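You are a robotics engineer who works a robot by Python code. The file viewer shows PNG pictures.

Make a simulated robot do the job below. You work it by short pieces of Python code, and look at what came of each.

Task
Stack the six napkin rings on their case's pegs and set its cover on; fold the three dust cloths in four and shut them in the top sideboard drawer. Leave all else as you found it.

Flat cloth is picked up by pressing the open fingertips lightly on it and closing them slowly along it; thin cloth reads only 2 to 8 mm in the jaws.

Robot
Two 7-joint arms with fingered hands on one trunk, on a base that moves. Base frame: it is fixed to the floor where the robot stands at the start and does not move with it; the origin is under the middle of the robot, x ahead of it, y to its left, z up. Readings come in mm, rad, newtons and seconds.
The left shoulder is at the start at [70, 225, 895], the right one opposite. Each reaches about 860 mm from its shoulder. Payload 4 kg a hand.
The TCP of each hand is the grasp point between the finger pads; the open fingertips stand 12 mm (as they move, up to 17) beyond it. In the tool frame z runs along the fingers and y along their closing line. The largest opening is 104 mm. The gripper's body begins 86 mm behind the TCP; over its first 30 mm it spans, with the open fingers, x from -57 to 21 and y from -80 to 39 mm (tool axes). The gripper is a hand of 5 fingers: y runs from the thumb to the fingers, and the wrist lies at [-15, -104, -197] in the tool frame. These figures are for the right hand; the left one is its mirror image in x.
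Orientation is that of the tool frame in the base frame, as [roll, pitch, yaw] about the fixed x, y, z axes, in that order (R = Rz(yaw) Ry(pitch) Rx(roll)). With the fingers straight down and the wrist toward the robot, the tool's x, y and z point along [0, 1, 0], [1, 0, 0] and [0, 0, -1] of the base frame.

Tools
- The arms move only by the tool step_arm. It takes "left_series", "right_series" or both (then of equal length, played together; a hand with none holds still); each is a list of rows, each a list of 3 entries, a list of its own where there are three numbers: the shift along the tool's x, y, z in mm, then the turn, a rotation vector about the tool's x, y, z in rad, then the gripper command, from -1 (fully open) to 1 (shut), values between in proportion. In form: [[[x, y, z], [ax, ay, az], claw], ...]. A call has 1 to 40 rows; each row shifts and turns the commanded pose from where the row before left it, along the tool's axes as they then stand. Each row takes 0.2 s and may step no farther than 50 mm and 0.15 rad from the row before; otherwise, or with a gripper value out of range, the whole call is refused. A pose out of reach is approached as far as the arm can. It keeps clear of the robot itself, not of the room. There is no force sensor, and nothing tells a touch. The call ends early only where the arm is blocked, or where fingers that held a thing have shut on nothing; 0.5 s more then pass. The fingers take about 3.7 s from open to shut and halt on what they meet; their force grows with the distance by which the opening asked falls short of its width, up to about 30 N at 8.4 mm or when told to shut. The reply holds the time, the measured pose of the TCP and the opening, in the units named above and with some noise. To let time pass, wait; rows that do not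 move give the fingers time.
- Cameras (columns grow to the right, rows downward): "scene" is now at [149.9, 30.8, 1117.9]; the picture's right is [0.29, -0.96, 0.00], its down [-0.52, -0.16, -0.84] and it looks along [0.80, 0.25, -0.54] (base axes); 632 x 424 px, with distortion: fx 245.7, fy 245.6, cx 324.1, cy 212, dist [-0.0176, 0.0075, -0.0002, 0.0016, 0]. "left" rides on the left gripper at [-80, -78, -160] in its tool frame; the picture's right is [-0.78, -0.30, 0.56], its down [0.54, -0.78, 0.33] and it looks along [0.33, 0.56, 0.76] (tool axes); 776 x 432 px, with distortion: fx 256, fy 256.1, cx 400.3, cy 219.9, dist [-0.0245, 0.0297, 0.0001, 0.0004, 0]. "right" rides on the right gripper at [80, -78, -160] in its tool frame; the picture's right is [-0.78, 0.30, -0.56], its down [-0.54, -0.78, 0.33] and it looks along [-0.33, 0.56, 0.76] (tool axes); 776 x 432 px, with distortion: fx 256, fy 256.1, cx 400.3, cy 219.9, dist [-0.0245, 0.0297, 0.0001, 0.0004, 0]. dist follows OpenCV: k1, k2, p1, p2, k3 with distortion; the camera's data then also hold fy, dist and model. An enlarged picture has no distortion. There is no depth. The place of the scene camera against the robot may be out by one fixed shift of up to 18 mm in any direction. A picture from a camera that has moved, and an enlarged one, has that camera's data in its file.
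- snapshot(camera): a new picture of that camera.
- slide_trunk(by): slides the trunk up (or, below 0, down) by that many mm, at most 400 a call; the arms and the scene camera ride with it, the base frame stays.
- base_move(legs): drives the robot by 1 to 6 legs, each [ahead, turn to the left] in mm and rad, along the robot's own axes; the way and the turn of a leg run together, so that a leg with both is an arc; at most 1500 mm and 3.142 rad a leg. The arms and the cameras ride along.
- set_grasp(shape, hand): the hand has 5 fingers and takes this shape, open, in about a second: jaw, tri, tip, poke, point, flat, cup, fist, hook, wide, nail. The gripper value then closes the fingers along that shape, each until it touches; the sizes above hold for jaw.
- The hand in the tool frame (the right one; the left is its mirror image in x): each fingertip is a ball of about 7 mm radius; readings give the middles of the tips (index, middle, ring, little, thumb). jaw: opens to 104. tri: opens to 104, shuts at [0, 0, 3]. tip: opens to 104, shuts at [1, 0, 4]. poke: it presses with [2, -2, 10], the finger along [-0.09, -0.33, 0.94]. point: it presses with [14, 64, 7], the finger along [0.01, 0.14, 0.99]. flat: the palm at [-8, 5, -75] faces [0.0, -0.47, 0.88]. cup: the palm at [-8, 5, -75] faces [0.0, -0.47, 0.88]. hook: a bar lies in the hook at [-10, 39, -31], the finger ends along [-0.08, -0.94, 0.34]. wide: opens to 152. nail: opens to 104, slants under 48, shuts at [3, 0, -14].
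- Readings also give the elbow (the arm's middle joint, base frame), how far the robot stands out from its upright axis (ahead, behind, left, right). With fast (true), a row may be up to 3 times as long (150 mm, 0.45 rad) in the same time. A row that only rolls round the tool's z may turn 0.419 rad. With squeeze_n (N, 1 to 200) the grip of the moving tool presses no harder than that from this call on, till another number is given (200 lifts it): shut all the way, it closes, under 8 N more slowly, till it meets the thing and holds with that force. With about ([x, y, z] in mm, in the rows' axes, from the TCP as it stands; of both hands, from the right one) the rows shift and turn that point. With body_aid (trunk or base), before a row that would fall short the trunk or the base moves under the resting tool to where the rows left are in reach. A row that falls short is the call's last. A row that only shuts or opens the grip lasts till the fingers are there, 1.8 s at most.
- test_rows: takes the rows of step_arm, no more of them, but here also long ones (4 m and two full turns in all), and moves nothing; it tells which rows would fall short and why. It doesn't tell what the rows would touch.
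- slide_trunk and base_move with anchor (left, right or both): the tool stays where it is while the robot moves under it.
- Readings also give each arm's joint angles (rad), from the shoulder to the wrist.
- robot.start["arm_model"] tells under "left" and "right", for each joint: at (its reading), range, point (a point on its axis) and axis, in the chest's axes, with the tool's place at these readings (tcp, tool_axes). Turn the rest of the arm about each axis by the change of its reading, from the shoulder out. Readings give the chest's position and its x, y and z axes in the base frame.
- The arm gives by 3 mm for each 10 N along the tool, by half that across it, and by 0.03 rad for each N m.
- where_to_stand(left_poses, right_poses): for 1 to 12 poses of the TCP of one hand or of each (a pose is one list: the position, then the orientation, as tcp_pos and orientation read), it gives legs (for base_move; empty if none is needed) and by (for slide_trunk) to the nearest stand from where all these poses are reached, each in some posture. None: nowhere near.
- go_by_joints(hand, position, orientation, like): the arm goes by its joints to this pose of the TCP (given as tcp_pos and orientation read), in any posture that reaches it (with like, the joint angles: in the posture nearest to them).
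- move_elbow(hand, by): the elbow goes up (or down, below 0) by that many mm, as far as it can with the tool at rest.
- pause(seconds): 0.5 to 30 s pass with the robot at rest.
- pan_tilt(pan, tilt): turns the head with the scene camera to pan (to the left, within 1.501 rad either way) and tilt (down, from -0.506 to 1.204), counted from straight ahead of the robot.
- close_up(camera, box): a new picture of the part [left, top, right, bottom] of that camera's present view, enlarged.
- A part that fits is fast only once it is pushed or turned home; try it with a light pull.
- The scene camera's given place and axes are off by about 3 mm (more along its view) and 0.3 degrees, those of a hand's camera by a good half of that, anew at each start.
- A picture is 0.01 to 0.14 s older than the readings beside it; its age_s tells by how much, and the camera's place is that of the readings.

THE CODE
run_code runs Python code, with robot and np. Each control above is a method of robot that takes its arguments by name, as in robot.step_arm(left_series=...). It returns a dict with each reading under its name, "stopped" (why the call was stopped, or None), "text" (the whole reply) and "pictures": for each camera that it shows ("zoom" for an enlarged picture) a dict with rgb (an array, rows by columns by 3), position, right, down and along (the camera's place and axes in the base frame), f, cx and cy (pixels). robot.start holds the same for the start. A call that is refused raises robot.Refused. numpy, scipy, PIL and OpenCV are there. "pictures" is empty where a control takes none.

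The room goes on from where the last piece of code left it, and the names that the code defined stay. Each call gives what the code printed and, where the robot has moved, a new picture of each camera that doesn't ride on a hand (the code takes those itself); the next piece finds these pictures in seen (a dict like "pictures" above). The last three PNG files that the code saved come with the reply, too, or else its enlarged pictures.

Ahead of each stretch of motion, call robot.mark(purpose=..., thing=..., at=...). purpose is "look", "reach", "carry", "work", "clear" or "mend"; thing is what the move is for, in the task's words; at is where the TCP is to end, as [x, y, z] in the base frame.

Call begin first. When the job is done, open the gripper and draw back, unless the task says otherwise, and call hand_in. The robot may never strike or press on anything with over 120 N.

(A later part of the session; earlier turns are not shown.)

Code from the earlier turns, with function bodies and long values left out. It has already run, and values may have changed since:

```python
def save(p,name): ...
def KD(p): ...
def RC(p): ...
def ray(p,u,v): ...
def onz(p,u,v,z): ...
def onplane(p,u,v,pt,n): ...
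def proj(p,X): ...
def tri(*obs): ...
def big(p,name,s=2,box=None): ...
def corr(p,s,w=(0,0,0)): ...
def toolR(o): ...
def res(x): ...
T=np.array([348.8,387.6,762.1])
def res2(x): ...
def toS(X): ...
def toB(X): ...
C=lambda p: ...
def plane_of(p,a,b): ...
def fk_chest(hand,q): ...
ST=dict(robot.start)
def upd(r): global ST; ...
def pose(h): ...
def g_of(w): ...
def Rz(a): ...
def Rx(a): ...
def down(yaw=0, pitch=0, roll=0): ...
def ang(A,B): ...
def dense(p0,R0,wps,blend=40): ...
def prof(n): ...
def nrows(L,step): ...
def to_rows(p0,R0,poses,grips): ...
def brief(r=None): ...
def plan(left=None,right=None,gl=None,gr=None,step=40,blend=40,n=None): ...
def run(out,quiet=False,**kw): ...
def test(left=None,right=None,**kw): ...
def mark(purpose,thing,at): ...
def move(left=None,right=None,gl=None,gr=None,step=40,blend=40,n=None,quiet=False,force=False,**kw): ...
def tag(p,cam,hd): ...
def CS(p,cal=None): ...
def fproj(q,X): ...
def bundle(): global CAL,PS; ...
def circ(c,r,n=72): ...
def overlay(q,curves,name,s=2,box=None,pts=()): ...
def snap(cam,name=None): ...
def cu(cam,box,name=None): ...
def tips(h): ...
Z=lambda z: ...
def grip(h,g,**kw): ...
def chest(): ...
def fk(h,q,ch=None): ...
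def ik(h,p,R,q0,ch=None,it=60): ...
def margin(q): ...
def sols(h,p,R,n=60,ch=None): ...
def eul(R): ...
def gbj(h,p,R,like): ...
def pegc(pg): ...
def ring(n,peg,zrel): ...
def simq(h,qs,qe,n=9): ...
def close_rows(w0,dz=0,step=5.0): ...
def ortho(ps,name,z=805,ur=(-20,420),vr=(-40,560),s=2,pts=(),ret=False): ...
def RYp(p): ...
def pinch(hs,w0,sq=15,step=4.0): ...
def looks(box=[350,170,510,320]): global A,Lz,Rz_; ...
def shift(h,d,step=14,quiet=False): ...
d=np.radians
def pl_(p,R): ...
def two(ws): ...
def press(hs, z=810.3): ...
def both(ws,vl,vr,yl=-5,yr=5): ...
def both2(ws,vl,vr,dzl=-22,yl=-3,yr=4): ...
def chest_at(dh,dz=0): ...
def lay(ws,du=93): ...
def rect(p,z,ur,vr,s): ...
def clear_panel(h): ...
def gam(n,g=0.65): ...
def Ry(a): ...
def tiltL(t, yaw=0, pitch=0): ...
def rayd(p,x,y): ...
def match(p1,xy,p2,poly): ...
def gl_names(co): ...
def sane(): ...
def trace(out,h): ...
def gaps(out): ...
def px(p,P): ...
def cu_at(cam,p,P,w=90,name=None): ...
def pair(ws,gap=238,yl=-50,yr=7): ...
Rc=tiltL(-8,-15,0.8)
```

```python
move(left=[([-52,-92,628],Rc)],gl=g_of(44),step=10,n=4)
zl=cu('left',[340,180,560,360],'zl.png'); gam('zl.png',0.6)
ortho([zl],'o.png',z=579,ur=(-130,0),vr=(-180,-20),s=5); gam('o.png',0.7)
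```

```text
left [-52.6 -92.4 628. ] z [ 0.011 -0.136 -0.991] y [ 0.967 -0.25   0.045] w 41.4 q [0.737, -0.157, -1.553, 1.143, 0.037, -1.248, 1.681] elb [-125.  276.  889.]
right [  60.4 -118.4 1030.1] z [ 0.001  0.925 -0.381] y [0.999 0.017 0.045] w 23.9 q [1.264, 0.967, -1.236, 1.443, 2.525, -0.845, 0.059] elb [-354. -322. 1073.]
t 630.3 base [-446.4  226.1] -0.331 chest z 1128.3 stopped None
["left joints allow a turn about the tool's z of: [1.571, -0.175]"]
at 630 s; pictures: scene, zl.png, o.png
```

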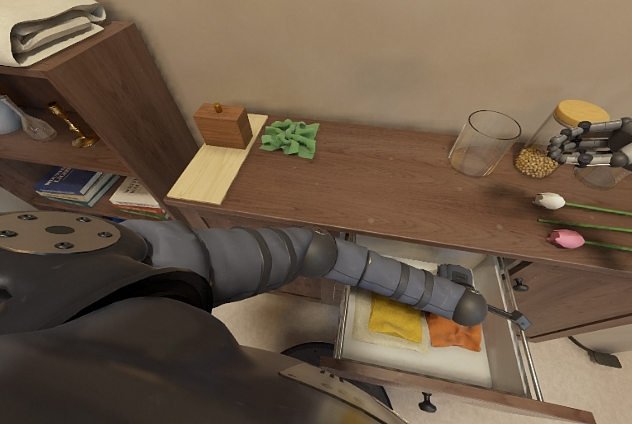

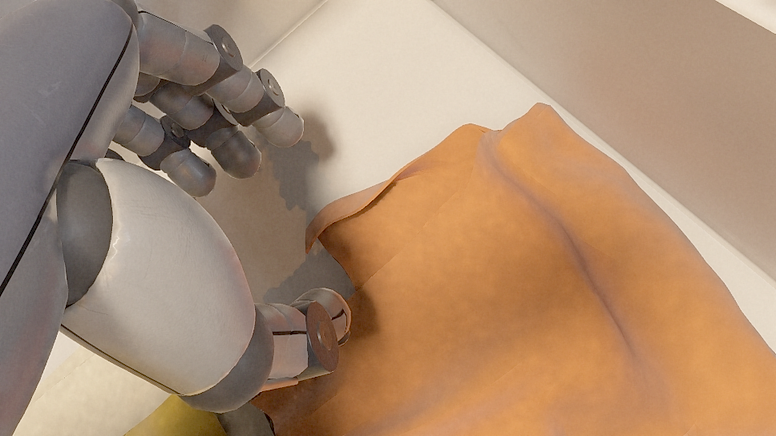

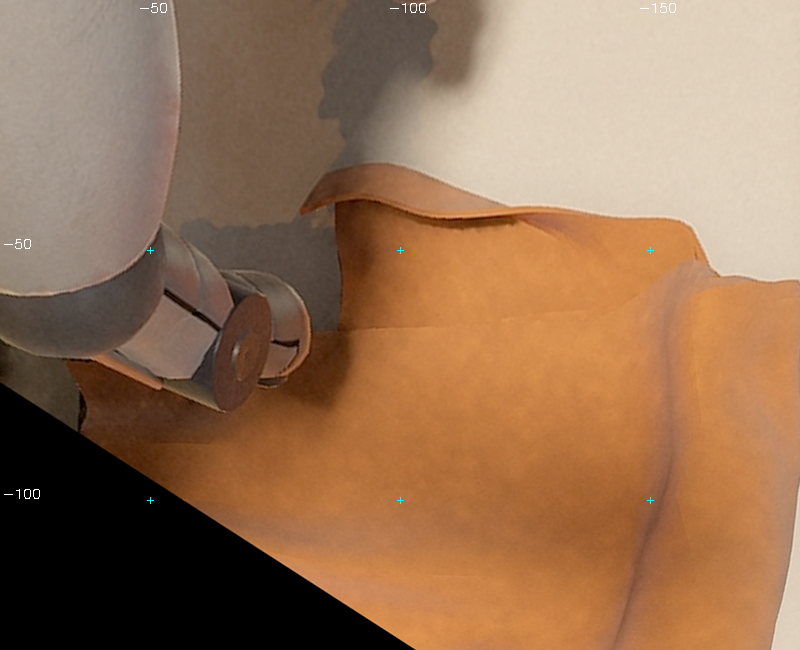

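```python
move(left=[([-42,-99,610],Rc),([-42,-99,590],Rc)],gl=g_of(23),step=14,n=5)
print(tips('left'))
zl=cu('left',[340,200,500,320],'zl.png'); gam('zl.png',0.6)
```

```text
left [-41.8 -98.8 589.8] z [ 0.01  -0.145 -0.989] y [ 0.965 -0.257  0.047] w 22.4 q [0.719, -0.211, -1.585, 0.946, 0.021, -1.093, 1.714] elb [-138.  262.  888.]
right [  60.3 -118.3 1030. ] z [ 0.001  0.925 -0.381] y [0.999 0.017 0.045] w 23.9 q [1.264, 0.967, -1.236, 1.443, 2.525, -0.845, 0.061] elb [-354. -322. 1073.]
t 631.8 base [-446.4  226.1] -0.331 chest z 1127.7 stopped None
["left joints allow a turn about the tool's z of: [1.396, 0.0]"]
[[ -26.129 -109.576  588.1  ]
 [ -19.876  -94.43   585.232]
 [ -15.487  -77.806  586.172]
 [ -10.124  -61.244  596.531]
 [ -60.075  -93.859  586.174]]
at 632 s; pictures: scene, zl.png
```

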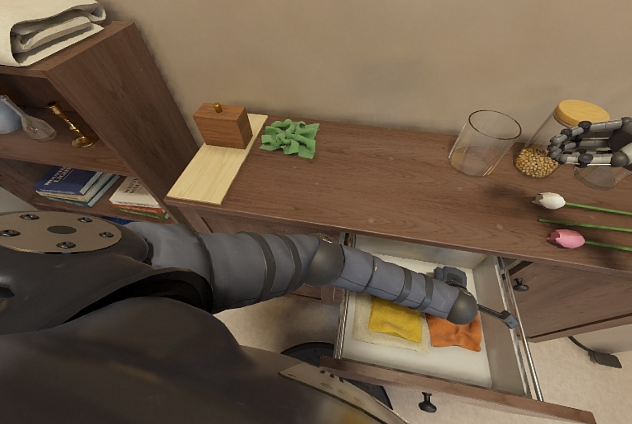

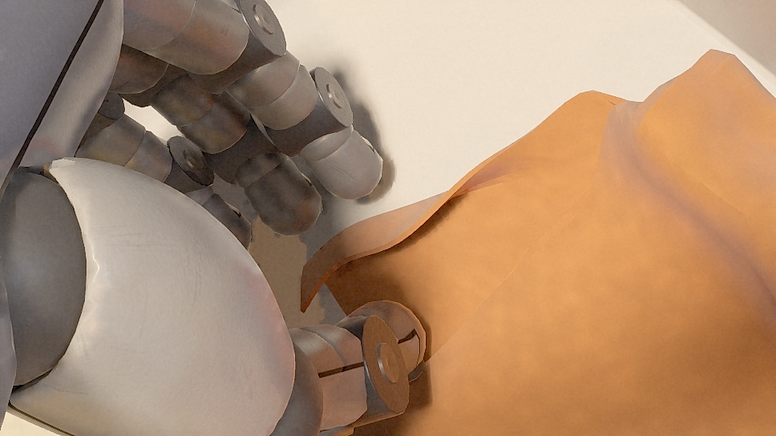

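```python
sane()
brief()
p=snap('left','l0.png')
p2=snap('scene','s0.png')
```

```text
left [-41.8 -98.8 589.8] z [ 0.01  -0.145 -0.989] y [ 0.965 -0.257  0.047] w 22.4 q [0.719, -0.211, -1.585, 0.946, 0.021, -1.093, 1.714] elb [-138.  262.  888.]
right [  60.3 -118.3 1030. ] z [ 0.001  0.925 -0.381] y [0.999 0.017 0.045] w 23.9 q [1.264, 0.967, -1.236, 1.443, 2.525, -0.845, 0.061] elb [-354. -322. 1073.]
t 631.8 base [-446.4  226.1] -0.331 chest z 1127.7 stopped None
at 632 s; pictures: l0.png, s0.png
```

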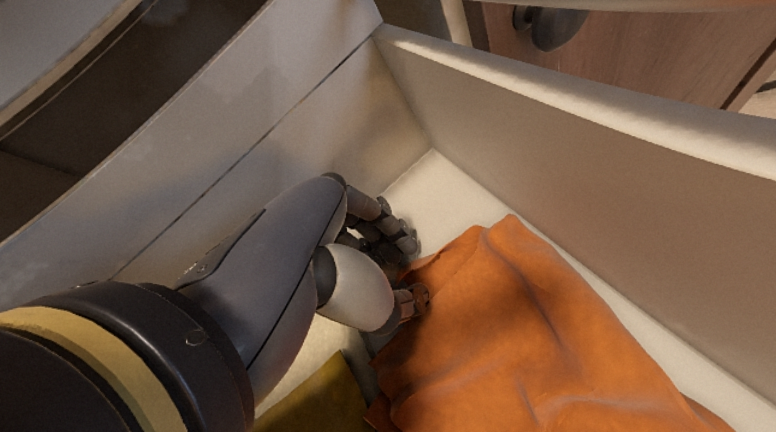

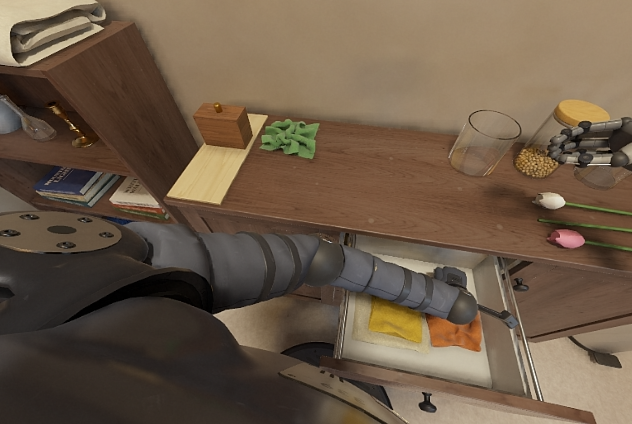

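```python
mark('reach','corner of the orange dust cloth',[-42,-99,590])
pinch(['left'],22,sq=16)
P0,R0=pose('left')
mark('carry','orange dust cloth',[-50,-97,620])
move(left=[(P0+np.array([-6,2,28]),Rc)],step=15)
p=snap('left','l0.png')
z=cu_at('left',p,pose('left')[0],220,'l1.png')
```

```text
left [-41.5 -98.5 589.7] w 0.0 [[-10.8, 1.0, 3.6], [10.8, -0.2, 4.6], [28.1, 0.2, -0.2], [43.0, 0.8, -12.2], [0.6, 0.2, 1.6]]
left [-47.9 -96.4 618.7] z [ 0.014 -0.146 -0.989] y [ 0.967 -0.25   0.05 ] w 0.0 q [0.735, -0.171, -1.56, 1.091, 0.03, -1.203, 1.695] elb [-128.  272.  889.]
right [  60.4 -118.4 1030. ] z [ 0.001  0.925 -0.381] y [0.999 0.017 0.045] w 23.9 q [1.264, 0.967, -1.236, 1.443, 2.525, -0.845, 0.061] elb [-354. -322. 1073.]
t 636.2 base [-446.4  226.1] -0.331 chest z 1127.8 stopped None
["left joints allow a turn about the tool's z of: [1.571, 0.0]"]
at 637 s; pictures: scene, l0.png, l1.png
```

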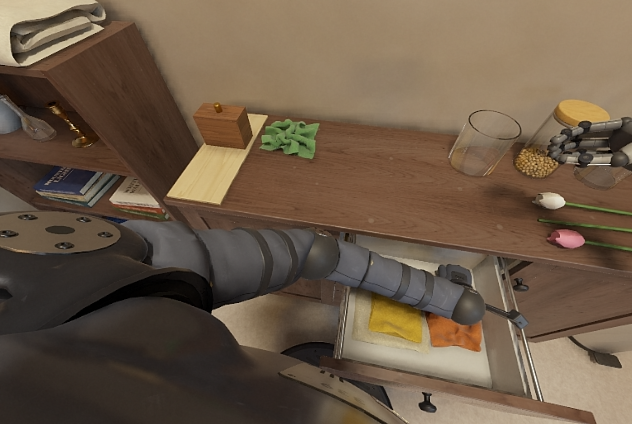

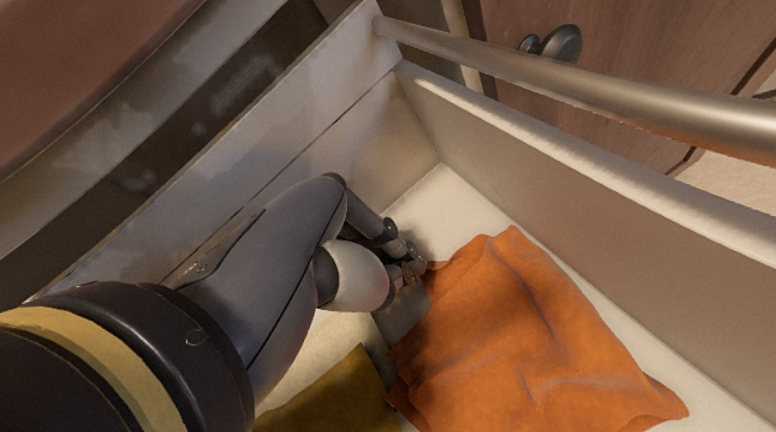

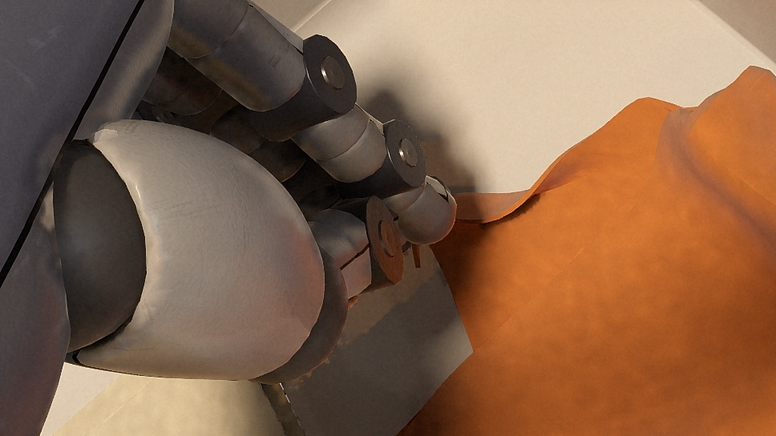

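```python
z=cu('left',[370,230,500,302],'l1.png'); gam('l1.png',0.6)
pr=snap('right','r0.png')
ps=snap('scene')
z=cu_at('scene',ps,[-60,-98,600],130,'s1.png'); gam('s1.png',0.7)
```

```text
at 637 s; pictures: l1.png, r0.png, s1.png
```

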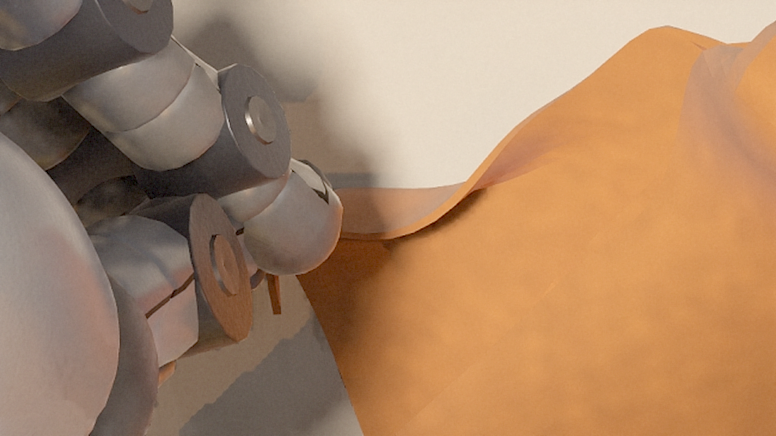

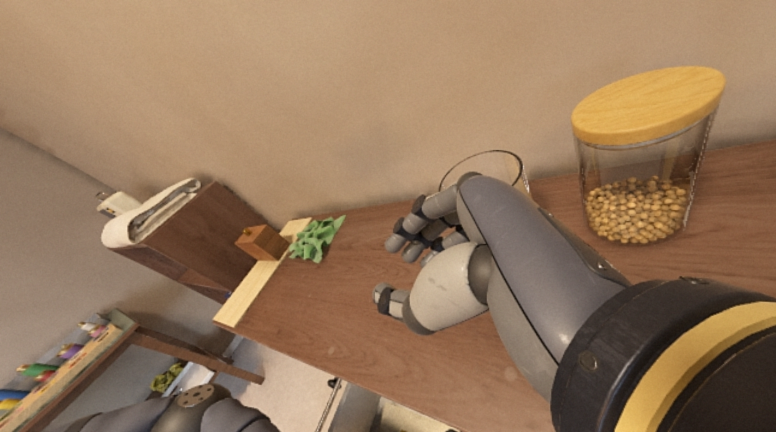

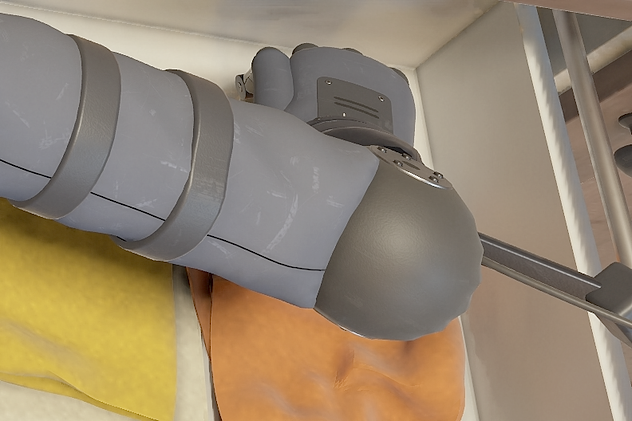

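```python
mark('carry','orange dust cloth',[-70,-90,690])
move(left=[([-70,-90,690],Rc)],step=20)
p=snap('left','l0.png')
z=cu_at('left',p,pose('left')[0],260,'l1.png'); gam('l1.png',0.7)
```

```text
left [-69.9 -90.5 690. ] z [ 0.013 -0.146 -0.989] y [ 0.965 -0.257  0.051] w 0.0 q [0.785, -0.117, -1.522, 1.381, 0.079, -1.436, 1.655] elb [-108.  283.  898.]
right [  60.4 -118.4 1030.1] z [ 0.001  0.925 -0.381] y [0.999 0.017 0.045] w 23.9 q [1.265, 0.969, -1.236, 1.443, 2.525, -0.845, 0.063] elb [-354. -322. 1073.]
t 638.4 base [-446.4  226.1] -0.331 chest z 1127.2 stopped None
["left joints allow a turn about the tool's z of: [1.396, -0.175]"]
at 638 s; pictures: scene, l0.png, l1.png
```

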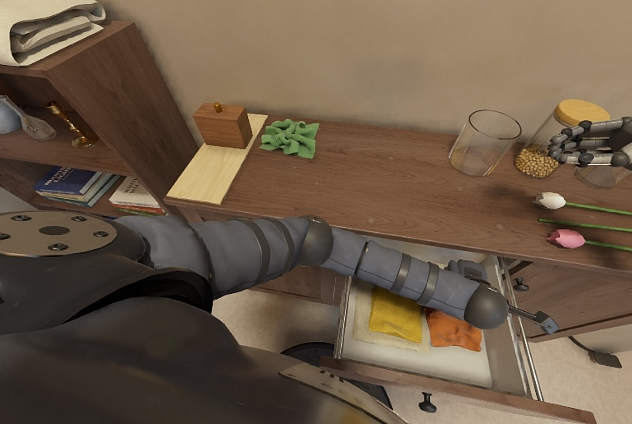

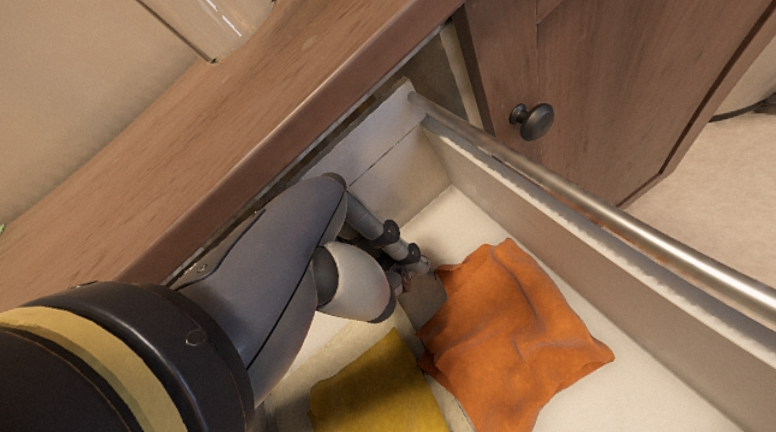

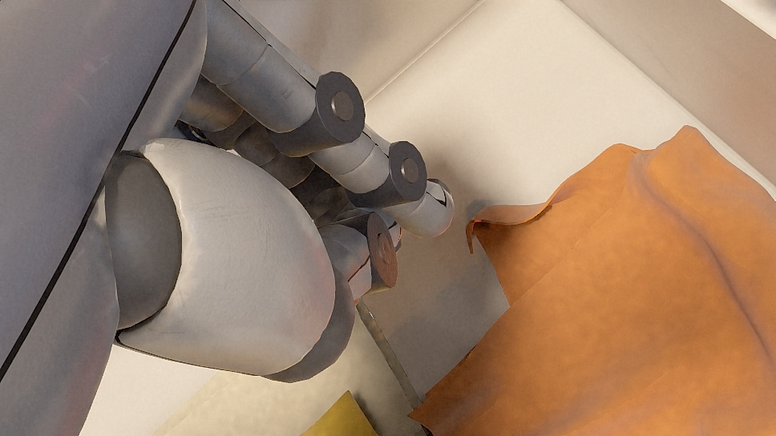

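```python
pA=p
ortho([p],'o.png',z=580,ur=(-230,10),vr=(-200,40),s=4)
z1=cu('left',[400,225,560,314],'l1.png'); gam('l1.png',0.6)
z2=cu('left',[390,300,550,389],'l2.png'); gam('l2.png',0.6)
```

```text
at 638 s; pictures: o.png, l1.png, l2.png
```

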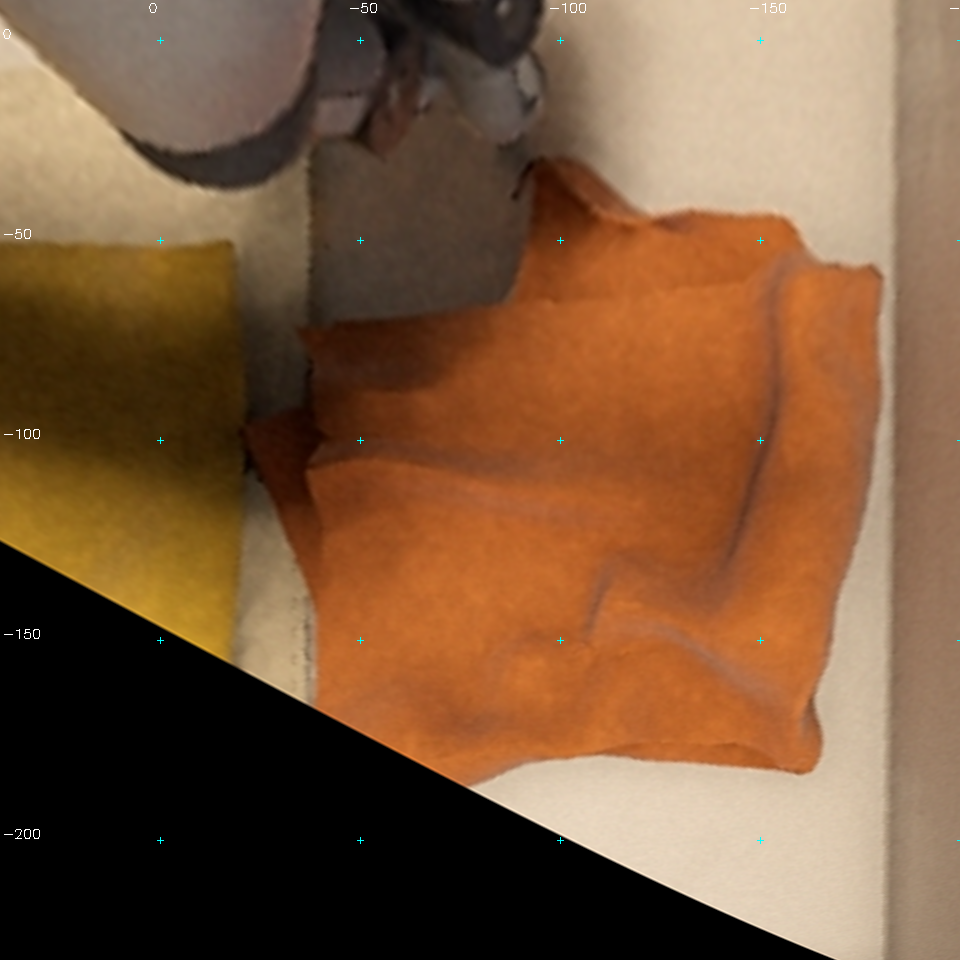

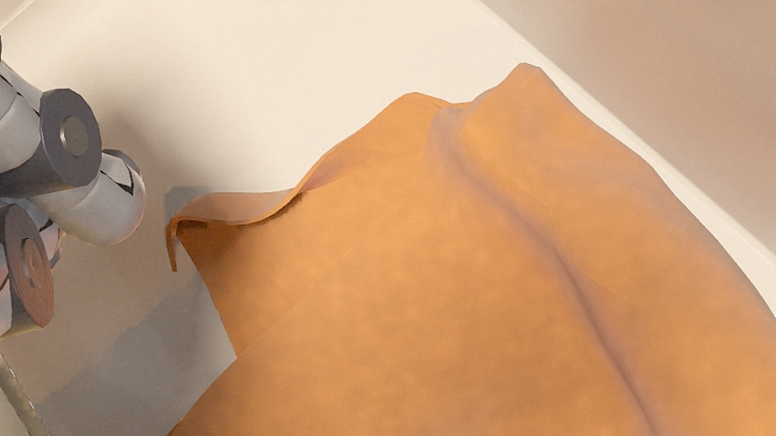

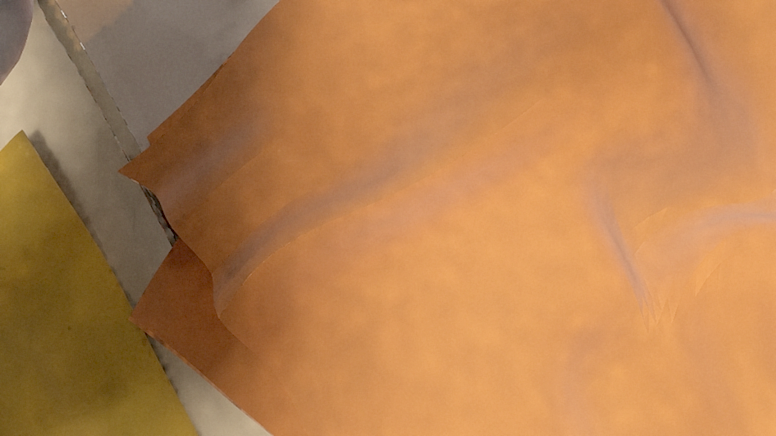

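```python
print({k:(v if k!='rgb' else v.shape) for k,v in z1.items()})
zc=cu('left',[370,230,500,302],'l1.png'); gam('l1.png',0.6)
```

```text
{'position': array([530.4,  -4.7, 854.7]), 'right': array([ 0.038, -0.888, -0.459]), 'down': array([-0.877,  0.19 , -0.441]), 'along': array([ 0.479,  0.419, -0.771]), 'f': 1236.1, 'cx': 1.7, 'cy': -22.2, 'age_s': 0.015, 'rgb': (436, 776, 3), 'cam': 'left', 'hd': 0.285}
at 638 s; pictures: l1.png
```

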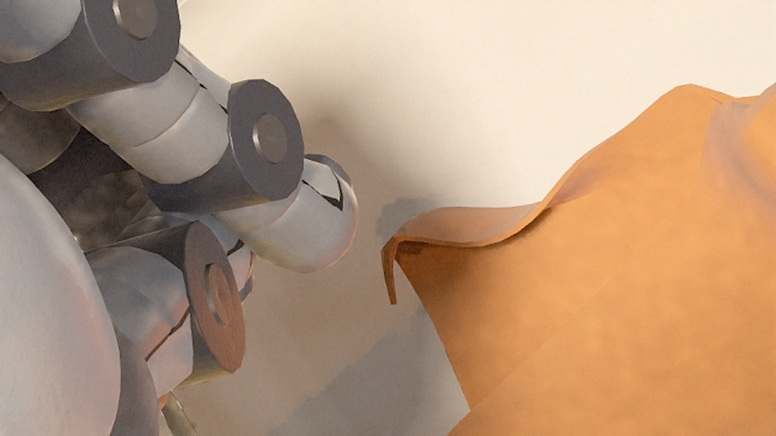

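```python
qB=CS(zc); qA=dict(qB); qA['position']=qB['position']+np.array([-47.9,-96.4,618.7])-np.array([-69.9,-90.5,690.0])
for n_,a,b in [('strip end',(278,314),(393,304)),('kink',(470,183),(541,203)),('low',(395,238),(483,246)),('far right',(668,27),(690,85)),('hem foot',(465,185),(535,203))]:
    print(n_,tri((qA,*a),(qB,*b)))
for n_,b in [('apex',(392,243)),('foot',(397,258)),('edge',(470,410)),('bump',(445,208))]:
    o_,dd=ray(qB,*b)
    print(n_,[ (o_+dd*(zz-o_[2])/dd[2]).round(1) for zz in (578,586,594)])
```

```text
strip end (array([-40.569, -88.006, 578.95 ]), [0.1, 0.1])
kink (array([ -43.85 , -122.212,  577.49 ]), [0.0, 0.0])
low (array([ -42.644, -108.481,  577.147]), [0.1, 0.1])
far right (array([ -44.661, -158.416,  576.059]), [0.2, 0.2])
hem foot (array([ -39.166, -121.266,  568.565]), [0.1, 0.1])
apex [array([-30.3, -95. , 578. ]), array([-34.3, -95.8, 586. ]), array([-38.2, -96.5, 594. ])]
foot [array([-33.4, -94. , 578. ]), array([-37.3, -94.8, 586. ]), array([-41.1, -95.6, 594. ])]
edge [array([-65.5, -87.4, 578. ]), array([-68.4, -88.4, 586. ]), array([-71.4, -89.4, 594. ])]
bump [array([ -32. , -107.5,  578. ]), array([ -35.9, -107.9,  586. ]), array([ -39.8, -108.3,  594. ])]
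at 638 s; pictures: none, as the robot has not moved
```

```python
Rt=tiltL(3,0,0)
test(left=[([-107,-62,615],Rt),([-107,-62,588],Rt)])
mark('mend','top corner of the orange dust cloth',[-107,-62,589])
move(left=[([-107,-62,615],Rt)],gl=g_of(44),step=25)
print(clear_panel('left')); print(tips('left').round(1))
p=snap('left','l0.png')
T=tips('left')
ortho([p],'o.png',z=584,ur=(-190,-20),vr=(-150,20),s=5,pts=[t_ for t_ in T])
```

```text
5 left hand would fall short: row 3, 4, 5 (row 3: the arm would meet the robot's body; short by 18.0 mm and 0.07 rad; the last pose is in reach with the trunk moved by -100.0 mm; with body_aid the robot looks for a place from which the rows are in reach)
left fingertips at the last pose, as now bent (base frame): [[547.0, 72.0, 583.0], [540.0, 94.0, 583.0], [530.0, 105.0, 589.0], [523.0, 118.0, 601.0], [542.0, 84.0, 589.0]]
Traceback (most recent call last):
  File "code262", line 4, in <module>
    move(left=[([-107,-62,615],Rt)],gl=g_of(44),step=25)
    ~~~~^^^^^^^^^^^^^^^^^^^^^^^^^^^^^^^^^^^^^^^^^^^^^^^^
  File "code10", line 5, in move
    if 'fall short' in t and not force: raise RuntimeError(t)
                                        ^^^^^^^^^^^^^^^^^^^^^
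RuntimeError: left hand would fall short: row 4, 5, 6 (row 4: the arm would meet the robot's body; short by 10.0 mm and 0.035 rad; the last pose is in reach with the trunk moved by -100.0 mm; with body_aid the robot looks for a place from which the rows are in reach)
left fingertips at the last pose, as now bent (base frame): [[547.0, 72.0, 611.0], [540.0, 94.0, 610.0], [530.0, 105.0, 616.0], [523.0, 118.0, 629.0], [542.0, 84.0, 616.0]]
at 638 s; pictures: scene
```

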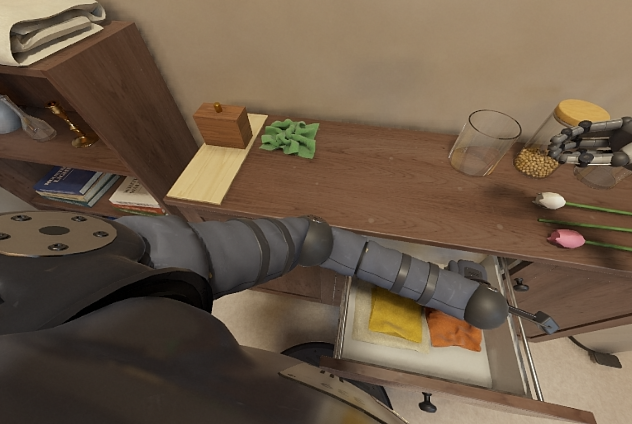

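```python
for t_,y_,p_ in [(0,-10,0),(0,-15,0),(0,-20,0),(-3,-15,0),(0,-30,0),(0,-15,-3),(0,-90,0)]:
    Rt=tiltL(t_,y_,p_)
    o_=plan([([-107,-62,615],Rt),([-107,-62,586],Rt)],None)
    print(t_,y_,p_,robot.test_rows(**o_)['text'][:150])
```

```text
0 -10 0 every row is in reach
left fingertips at the last pose, as now bent (base frame): [[546.0, 71.0, 582.0], [543.0, 94.0, 580.0], [535.0, 107.0, 585.0], 
0 -15 0 every row is in reach
left fingertips at the last pose, as now bent (base frame): [[545.0, 71.0, 582.0], [544.0, 94.0, 580.0], [537.0, 108.0, 585.0], 
0 -20 0 every row is in reach
left fingertips at the last pose, as now bent (base frame): [[544.0, 71.0, 582.0], [545.0, 94.0, 580.0], [539.0, 108.0, 585.0], 
-3 -15 0 every row is in reach
left fingertips at the last pose, as now bent (base frame): [[545.0, 71.0, 582.0], [544.0, 94.0, 580.0], [537.0, 108.0, 584.0], 
0 -30 0 every row is in reach
left fingertips at the last pose, as now bent (base frame): [[543.0, 71.0, 582.0], [548.0, 94.0, 580.0], [544.0, 109.0, 585.0], 
0 -15 -3 every row is in reach
left fingertips at the last pose, as now bent (base frame): [[545.0, 71.0, 582.0], [544.0, 94.0, 580.0], [537.0, 108.0, 585.0], 
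0 -90 0 every row is in reach
left fingertips at the last pose, as now bent (base frame): [[536.0, 77.0, 582.0], [557.0, 84.0, 580.0], [569.0, 94.0, 585.0], [
at 638 s; pictures: scene
```

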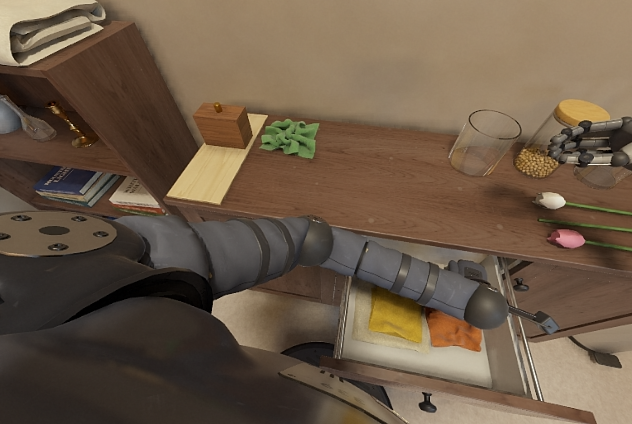

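```python
Rt=tiltL(1,-12,0)
mark('mend','top corner of the orange dust cloth',[-109,-61,589])
move(left=[([-109,-61,610],Rt)],gl=g_of(44),step=25)
print(clear_panel('left')); T=tips('left'); print(T.round(1))
p=snap('left','l0.png')
ortho([p],'o.png',z=584,ur=(-190,-20),vr=(-150,20),s=5,pts=[t_ for t_ in T])
```

```text
left [-108.7  -60.3  609.1] z [ 0.005  0.022 -1.   ] y [ 0.978 -0.209  0.   ] w 44.5 q [0.668, -0.201, -1.614, 1.176, 0.04, -1.468, 1.689] elb [-148.  269.  876.]
right [  60.4 -118.4 1030.1] z [ 0.001  0.925 -0.381] y [0.999 0.017 0.045] w 23.9 q [1.265, 0.969, -1.236, 1.443, 2.525, -0.845, 0.061] elb [-354. -322. 1073.]
t 640.0 base [-446.4  226.1] -0.331 chest z 1127.5 stopped None
["left joints allow a turn about the tool's z of: [1.396, 0.0]"]
(np.float64(74.9), array([-209.,  -28.,  806.]), array([-148.,  268.,  876.]))
[[ -80.9  -71.8  605.4]
 [ -76.6  -55.2  604.9]
 [ -73.8  -40.   610. ]
 [ -68.9  -25.4  621.7]
 [-137.6  -53.2  606.3]]
at 640 s; pictures: scene, l0.png, o.png
```

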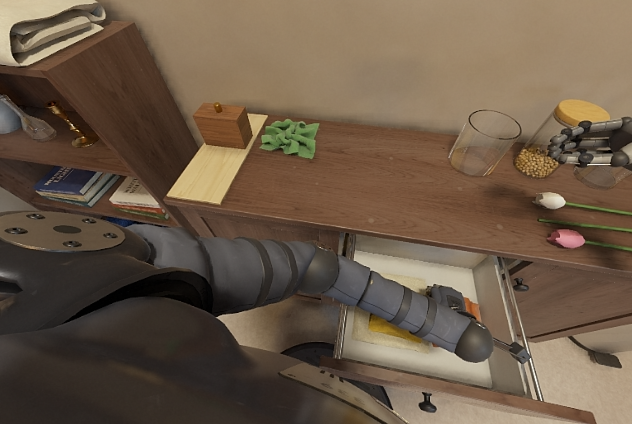

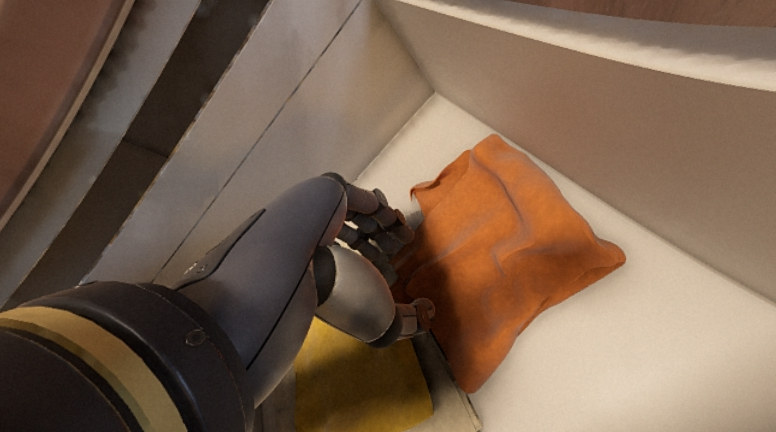

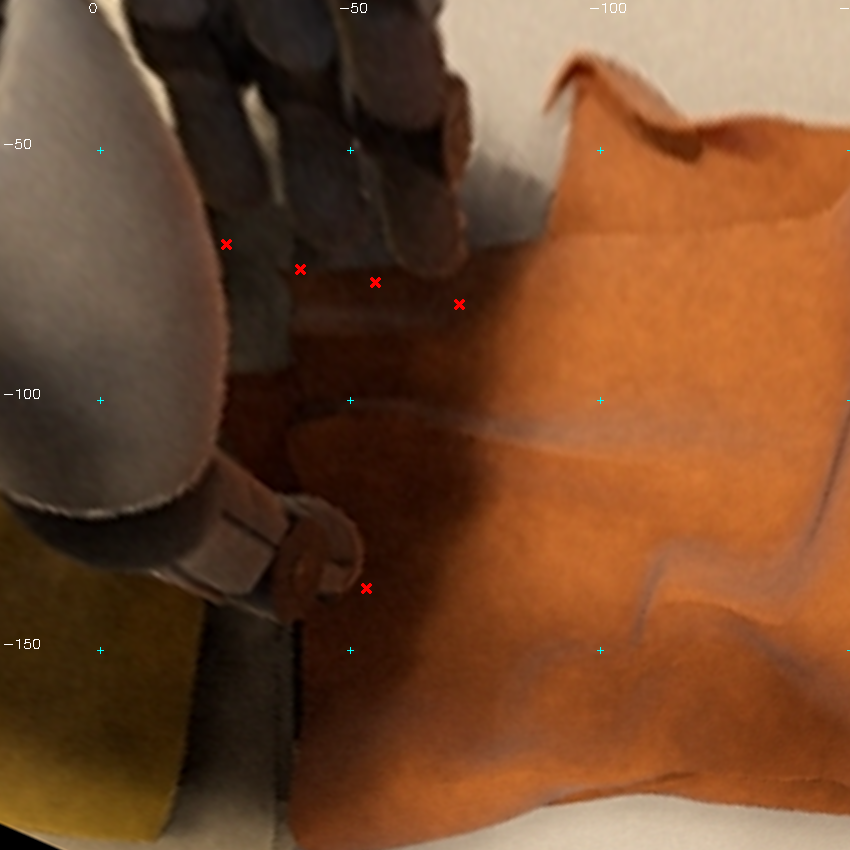

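```python
move(left=[([-112,-63,588.5],Rt)],step=10)
pinch(['left'],44,sq=16)
mark('carry','orange dust cloth',[-105,-66,640])
move(left=[([-105,-66,640],Rt)],step=15)
p=snap('left','l0.png')
z=cu_at('left',p,pose('left')[0],260,'l1.png'); gam('l1.png',0.65)
```

```text
Traceback (most recent call last):
  File "code265", line 1, in <module>
    move(left=[([-112,-63,588.5],Rt)],step=10)
    ~~~~^^^^^^^^^^^^^^^^^^^^^^^^^^^^^^^^^^^^^^
  File "code10", line 5, in move
    if 'fall short' in t and not force: raise RuntimeError(t)
                                        ^^^^^^^^^^^^^^^^^^^^^
RuntimeError: left hand would fall short: row 4 (row 4: the arm would meet the robot's body; short by 3.0 mm and 0.0 rad; the last pose is in reach with the trunk moved by -50.0 mm; with body_aid the robot looks for a place from which the rows are in reach)
left fingertips at the last pose, as now bent (base frame): [[570.0, 82.0, 584.0], [563.0, 99.0, 584.0], [557.0, 113.0, 589.0], [553.0, 128.0, 601.0], [513.0, 65.0, 586.0]]
at 640 s; pictures: scene
```

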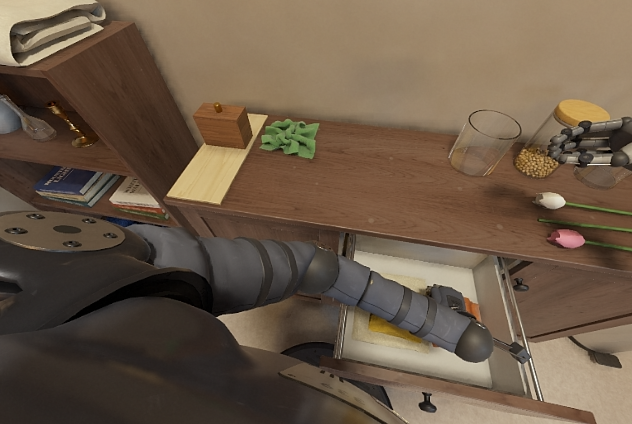

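```python
Rt=tiltL(-0.5,-16,0)
move(left=[([-112.5,-63,588.5],Rt)],step=10)
pinch(['left'],44,sq=16)
mark('carry','orange dust cloth',[-103,-66,640])
move(left=[([-103,-66,640],Rt)],step=15)
p=snap('left','l0.png')
z=cu_at('left',p,pose('left')[0],260,'l1.png'); gam('l1.png',0.65)
```

```text
left [-112.2  -63.7  590.5] z [ 0.003 -0.008 -1.   ] y [ 0.962 -0.275  0.006] w 44.1 q [0.621, -0.187, -1.6, 1.148, -0.024, -1.361, 1.653] elb [-158.  277.  867.]
right [  60.1 -118.1 1030.2] z [ 0.001  0.925 -0.381] y [0.999 0.017 0.045] w 23.9 q [1.265, 0.969, -1.236, 1.443, 2.525, -0.845, 0.061] elb [-354. -322. 1073.]
t 641.4 base [-446.4  226.1] -0.331 chest z 1127.4 stopped None
["left joints allow a turn about the tool's z of: [1.396, 0.0]"]
left [-113.5  -63.7  590. ] w 12.5 [[-4.7, 12.5, 2.7], [11.0, 11.2, 3.4], [26.5, 8.6, -0.2], [41.5, 11.9, -11.7], [-1.3, -4.3, 0.2]]
left [-102.5  -65.7  639.3] z [ 0.003 -0.003 -1.   ] y [ 0.962 -0.273  0.004] w 9.1 q [0.672, -0.159, -1.539, 1.293, 0.017, -1.485, 1.583] elb [-140.  281.  875.]
right [  60.4 -118.4 1030.1] z [ 0.001  0.925 -0.381] y [0.999 0.017 0.045] w 23.9 q [1.265, 0.969, -1.236, 1.443, 2.525, -0.845, 0.063] elb [-354. -322. 1073.]
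t 645.8 base [-446.4  226.1] -0.331 chest z 1127.3 stopped None
["left joints allow a turn about the tool's z of: [1.396, 0.0]"]
at 646 s; pictures: scene, l0.png, l1.png
```

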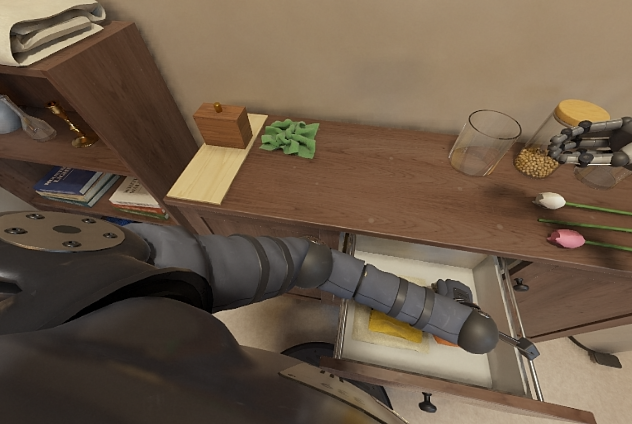

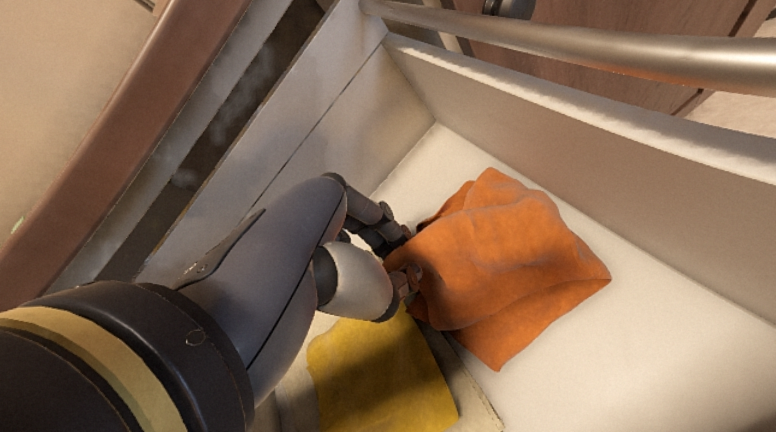

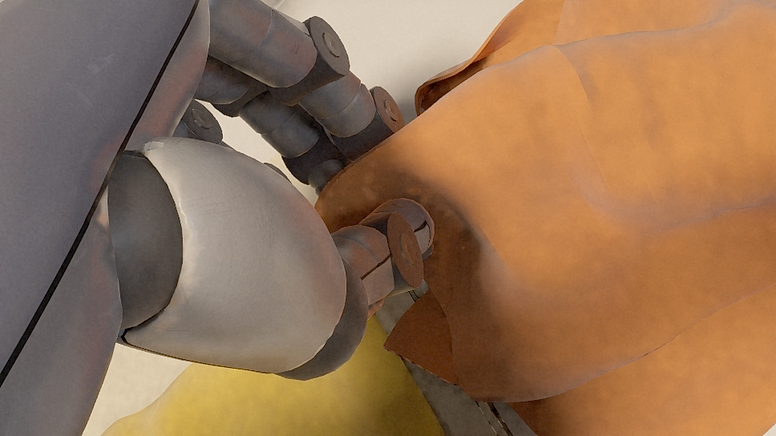

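```python
W=[([-92,-75,780],down(d(-18),d(4))),([-85,-55,920],down(d(-20),d(14))),([-65,50,1110],down(d(-25),d(26))),([50,160,1215],down(d(-30),d(30)))]
test(left=W)
mark('carry','orange dust cloth',[50,160,1215])
move(left=W,step=40)
p=snap('left','l0.png'); pr=snap('right','r0.png')
```

```text
19 every row is in reach
left fingertips at the last pose, as now bent (base frame): [[558.0, 348.0, 1216.0], [555.0, 364.0, 1217.0], [549.0, 381.0, 1217.0], [543.0, 395.0, 1228.0], [542.0, 352.0, 1212.0]]
left [  51.7  161.  1214.6] z [ 0.434 -0.251 -0.865] y [ 0.75  -0.432  0.502] w 8.4 q [2.094, 0.815, -1.358, 2.213, 1.108, -1.44, 1.265] elb [ -38.  561. 1251.]
right [  60.3 -118.3 1030. ] z [ 0.001  0.925 -0.381] y [0.999 0.017 0.045] w 23.9 q [1.246, 0.963, -1.206, 1.443, 2.503, -0.852, 0.075] elb [-354. -322. 1069.]
t 650.2 base [-446.4  226.1] -0.331 chest z 1127.2 stopped None
["left joints allow a turn about the tool's z of: [3.84, -1.92]"]
at 652 s; pictures: scene, l0.png, r0.png
```

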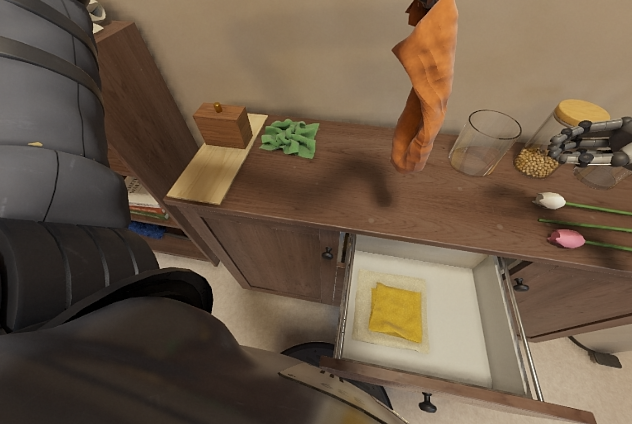

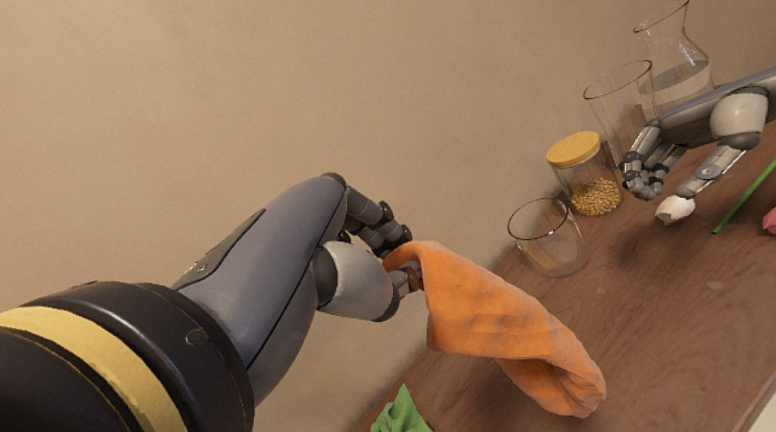

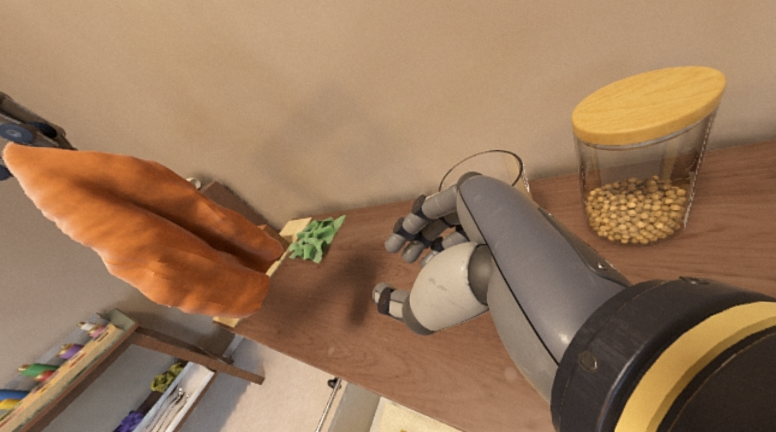

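```python
ps=snap('scene')
zs=cu('scene',[290,0,560,181],'s1.png'); gam('s1.png',0.7)
zl=cu('left',[340,215,700,416],'l1.png'); gam('l1.png',0.7)
zr=cu('right',[0,130,350,325],'r1.png'); gam('r1.png',0.7)
```

```text
at 653 s; pictures: s1.png, l1.png, r1.png
```

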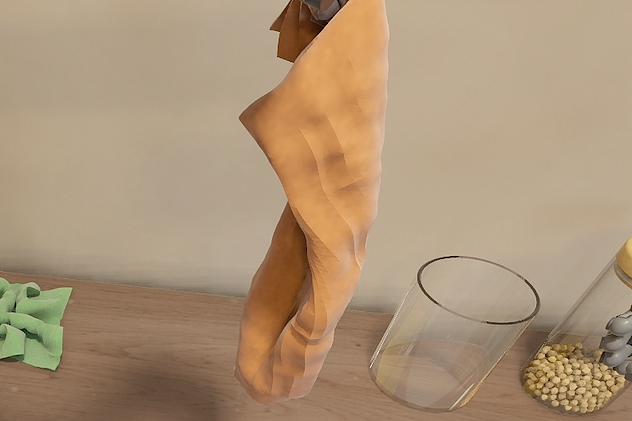

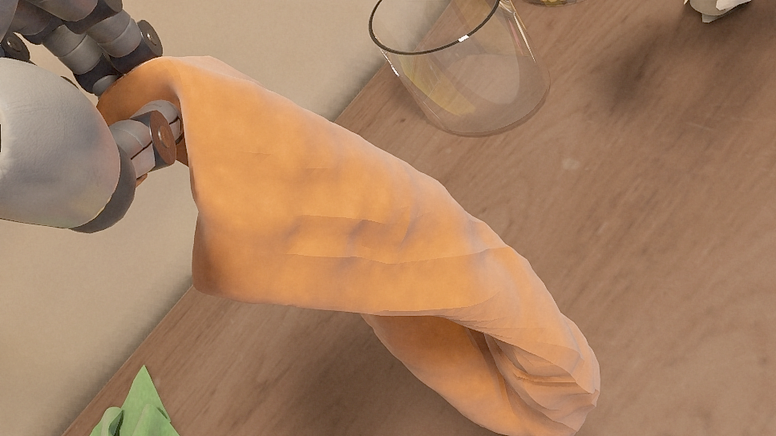

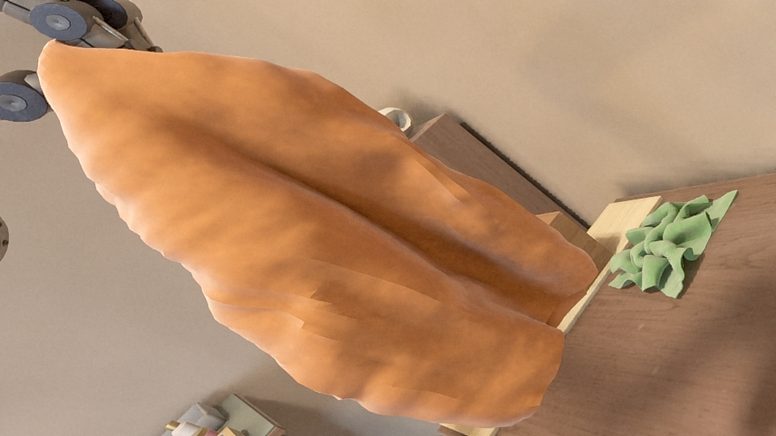

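```python
zs2=cu('scene',[365,110,465,177],'s1.png'); gam('s1.png',0.65)
zl2=cu('left',[480,330,640,419],'l1.png'); gam('l1.png',0.65)
zr2=cu('right',[170,215,350,325],'r1.png'); gam('r1.png',0.65)
print(tri((CS(zs),240,118),(CS(zl),200,288)))
print(tri((CS(zs),270,402),(CS(zl),590,425)))
```

```text
(array([  33.355,  193.266, 1166.68 ]), [2.0, 2.0])
(array([ -2.999, 130.626, 996.872]), [3.4, 3.4])
at 653 s; pictures: s1.png, l1.png, r1.png
```

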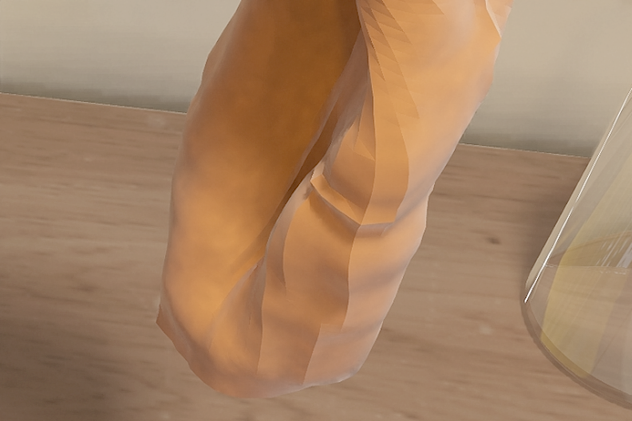

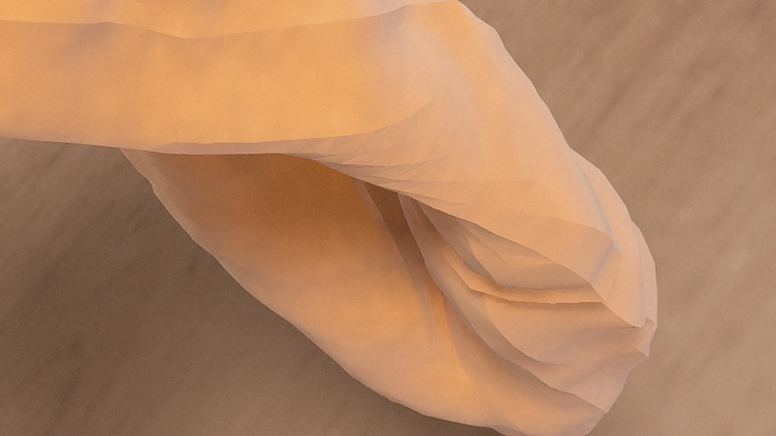

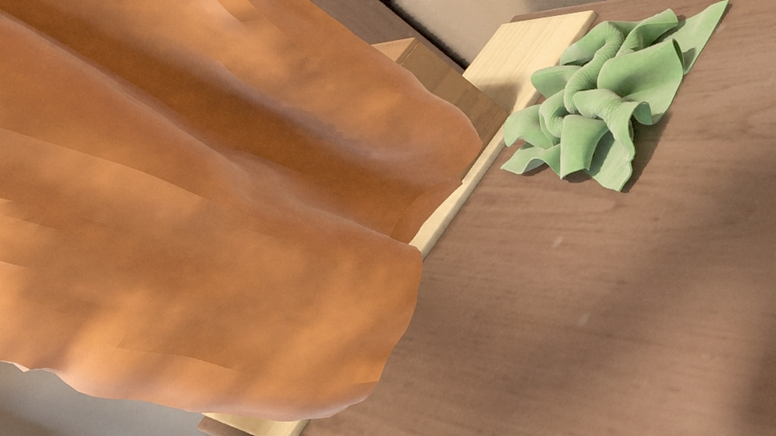

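```python
W=[([55,165,1220],down(d(-85),d(30))),([60,170,1225],down(d(-140),d(30)))]
test(left=W)
mark('work','orange dust cloth',[60,170,1225])
move(left=W,step=40)
pr=snap('right','r0.png'); p=snap('left')
zs=cu('scene',[290,0,560,181],'s1.png'); gam('s1.png',0.7)
zr=cu('right',[0,130,350,325],'r1.png'); gam('r1.png',0.7)
save(p,'l0.png')
```

```text
18 every row is in reach
left fingertips at the last pose, as now bent (base frame): [[537.0, 354.0, 1227.0], [554.0, 351.0, 1226.0], [571.0, 353.0, 1227.0], [587.0, 354.0, 1238.0], [545.0, 368.0, 1223.0]]
left [  59.9  169.3 1224.4] z [-0.385 -0.317 -0.867] y [-0.665 -0.556  0.498] w 6.1 q [1.695, 0.489, -0.993, 1.002, 2.567, -1.859, -1.038] elb [  18.  450. 1175.]
right [  60.4 -118.1 1030.2] z [ 0.001  0.925 -0.381] y [0.999 0.017 0.045] w 23.9 q [1.246, 0.963, -1.206, 1.443, 2.503, -0.852, 0.075] elb [-354. -322. 1069.]
t 656.9 base [-446.4  226.1] -0.331 chest z 1127.2 stopped None
["left joints allow a turn about the tool's z of: [0.175, -3.665]"]
at 657 s; pictures: scene, s1.png, r1.png, l0.png
```

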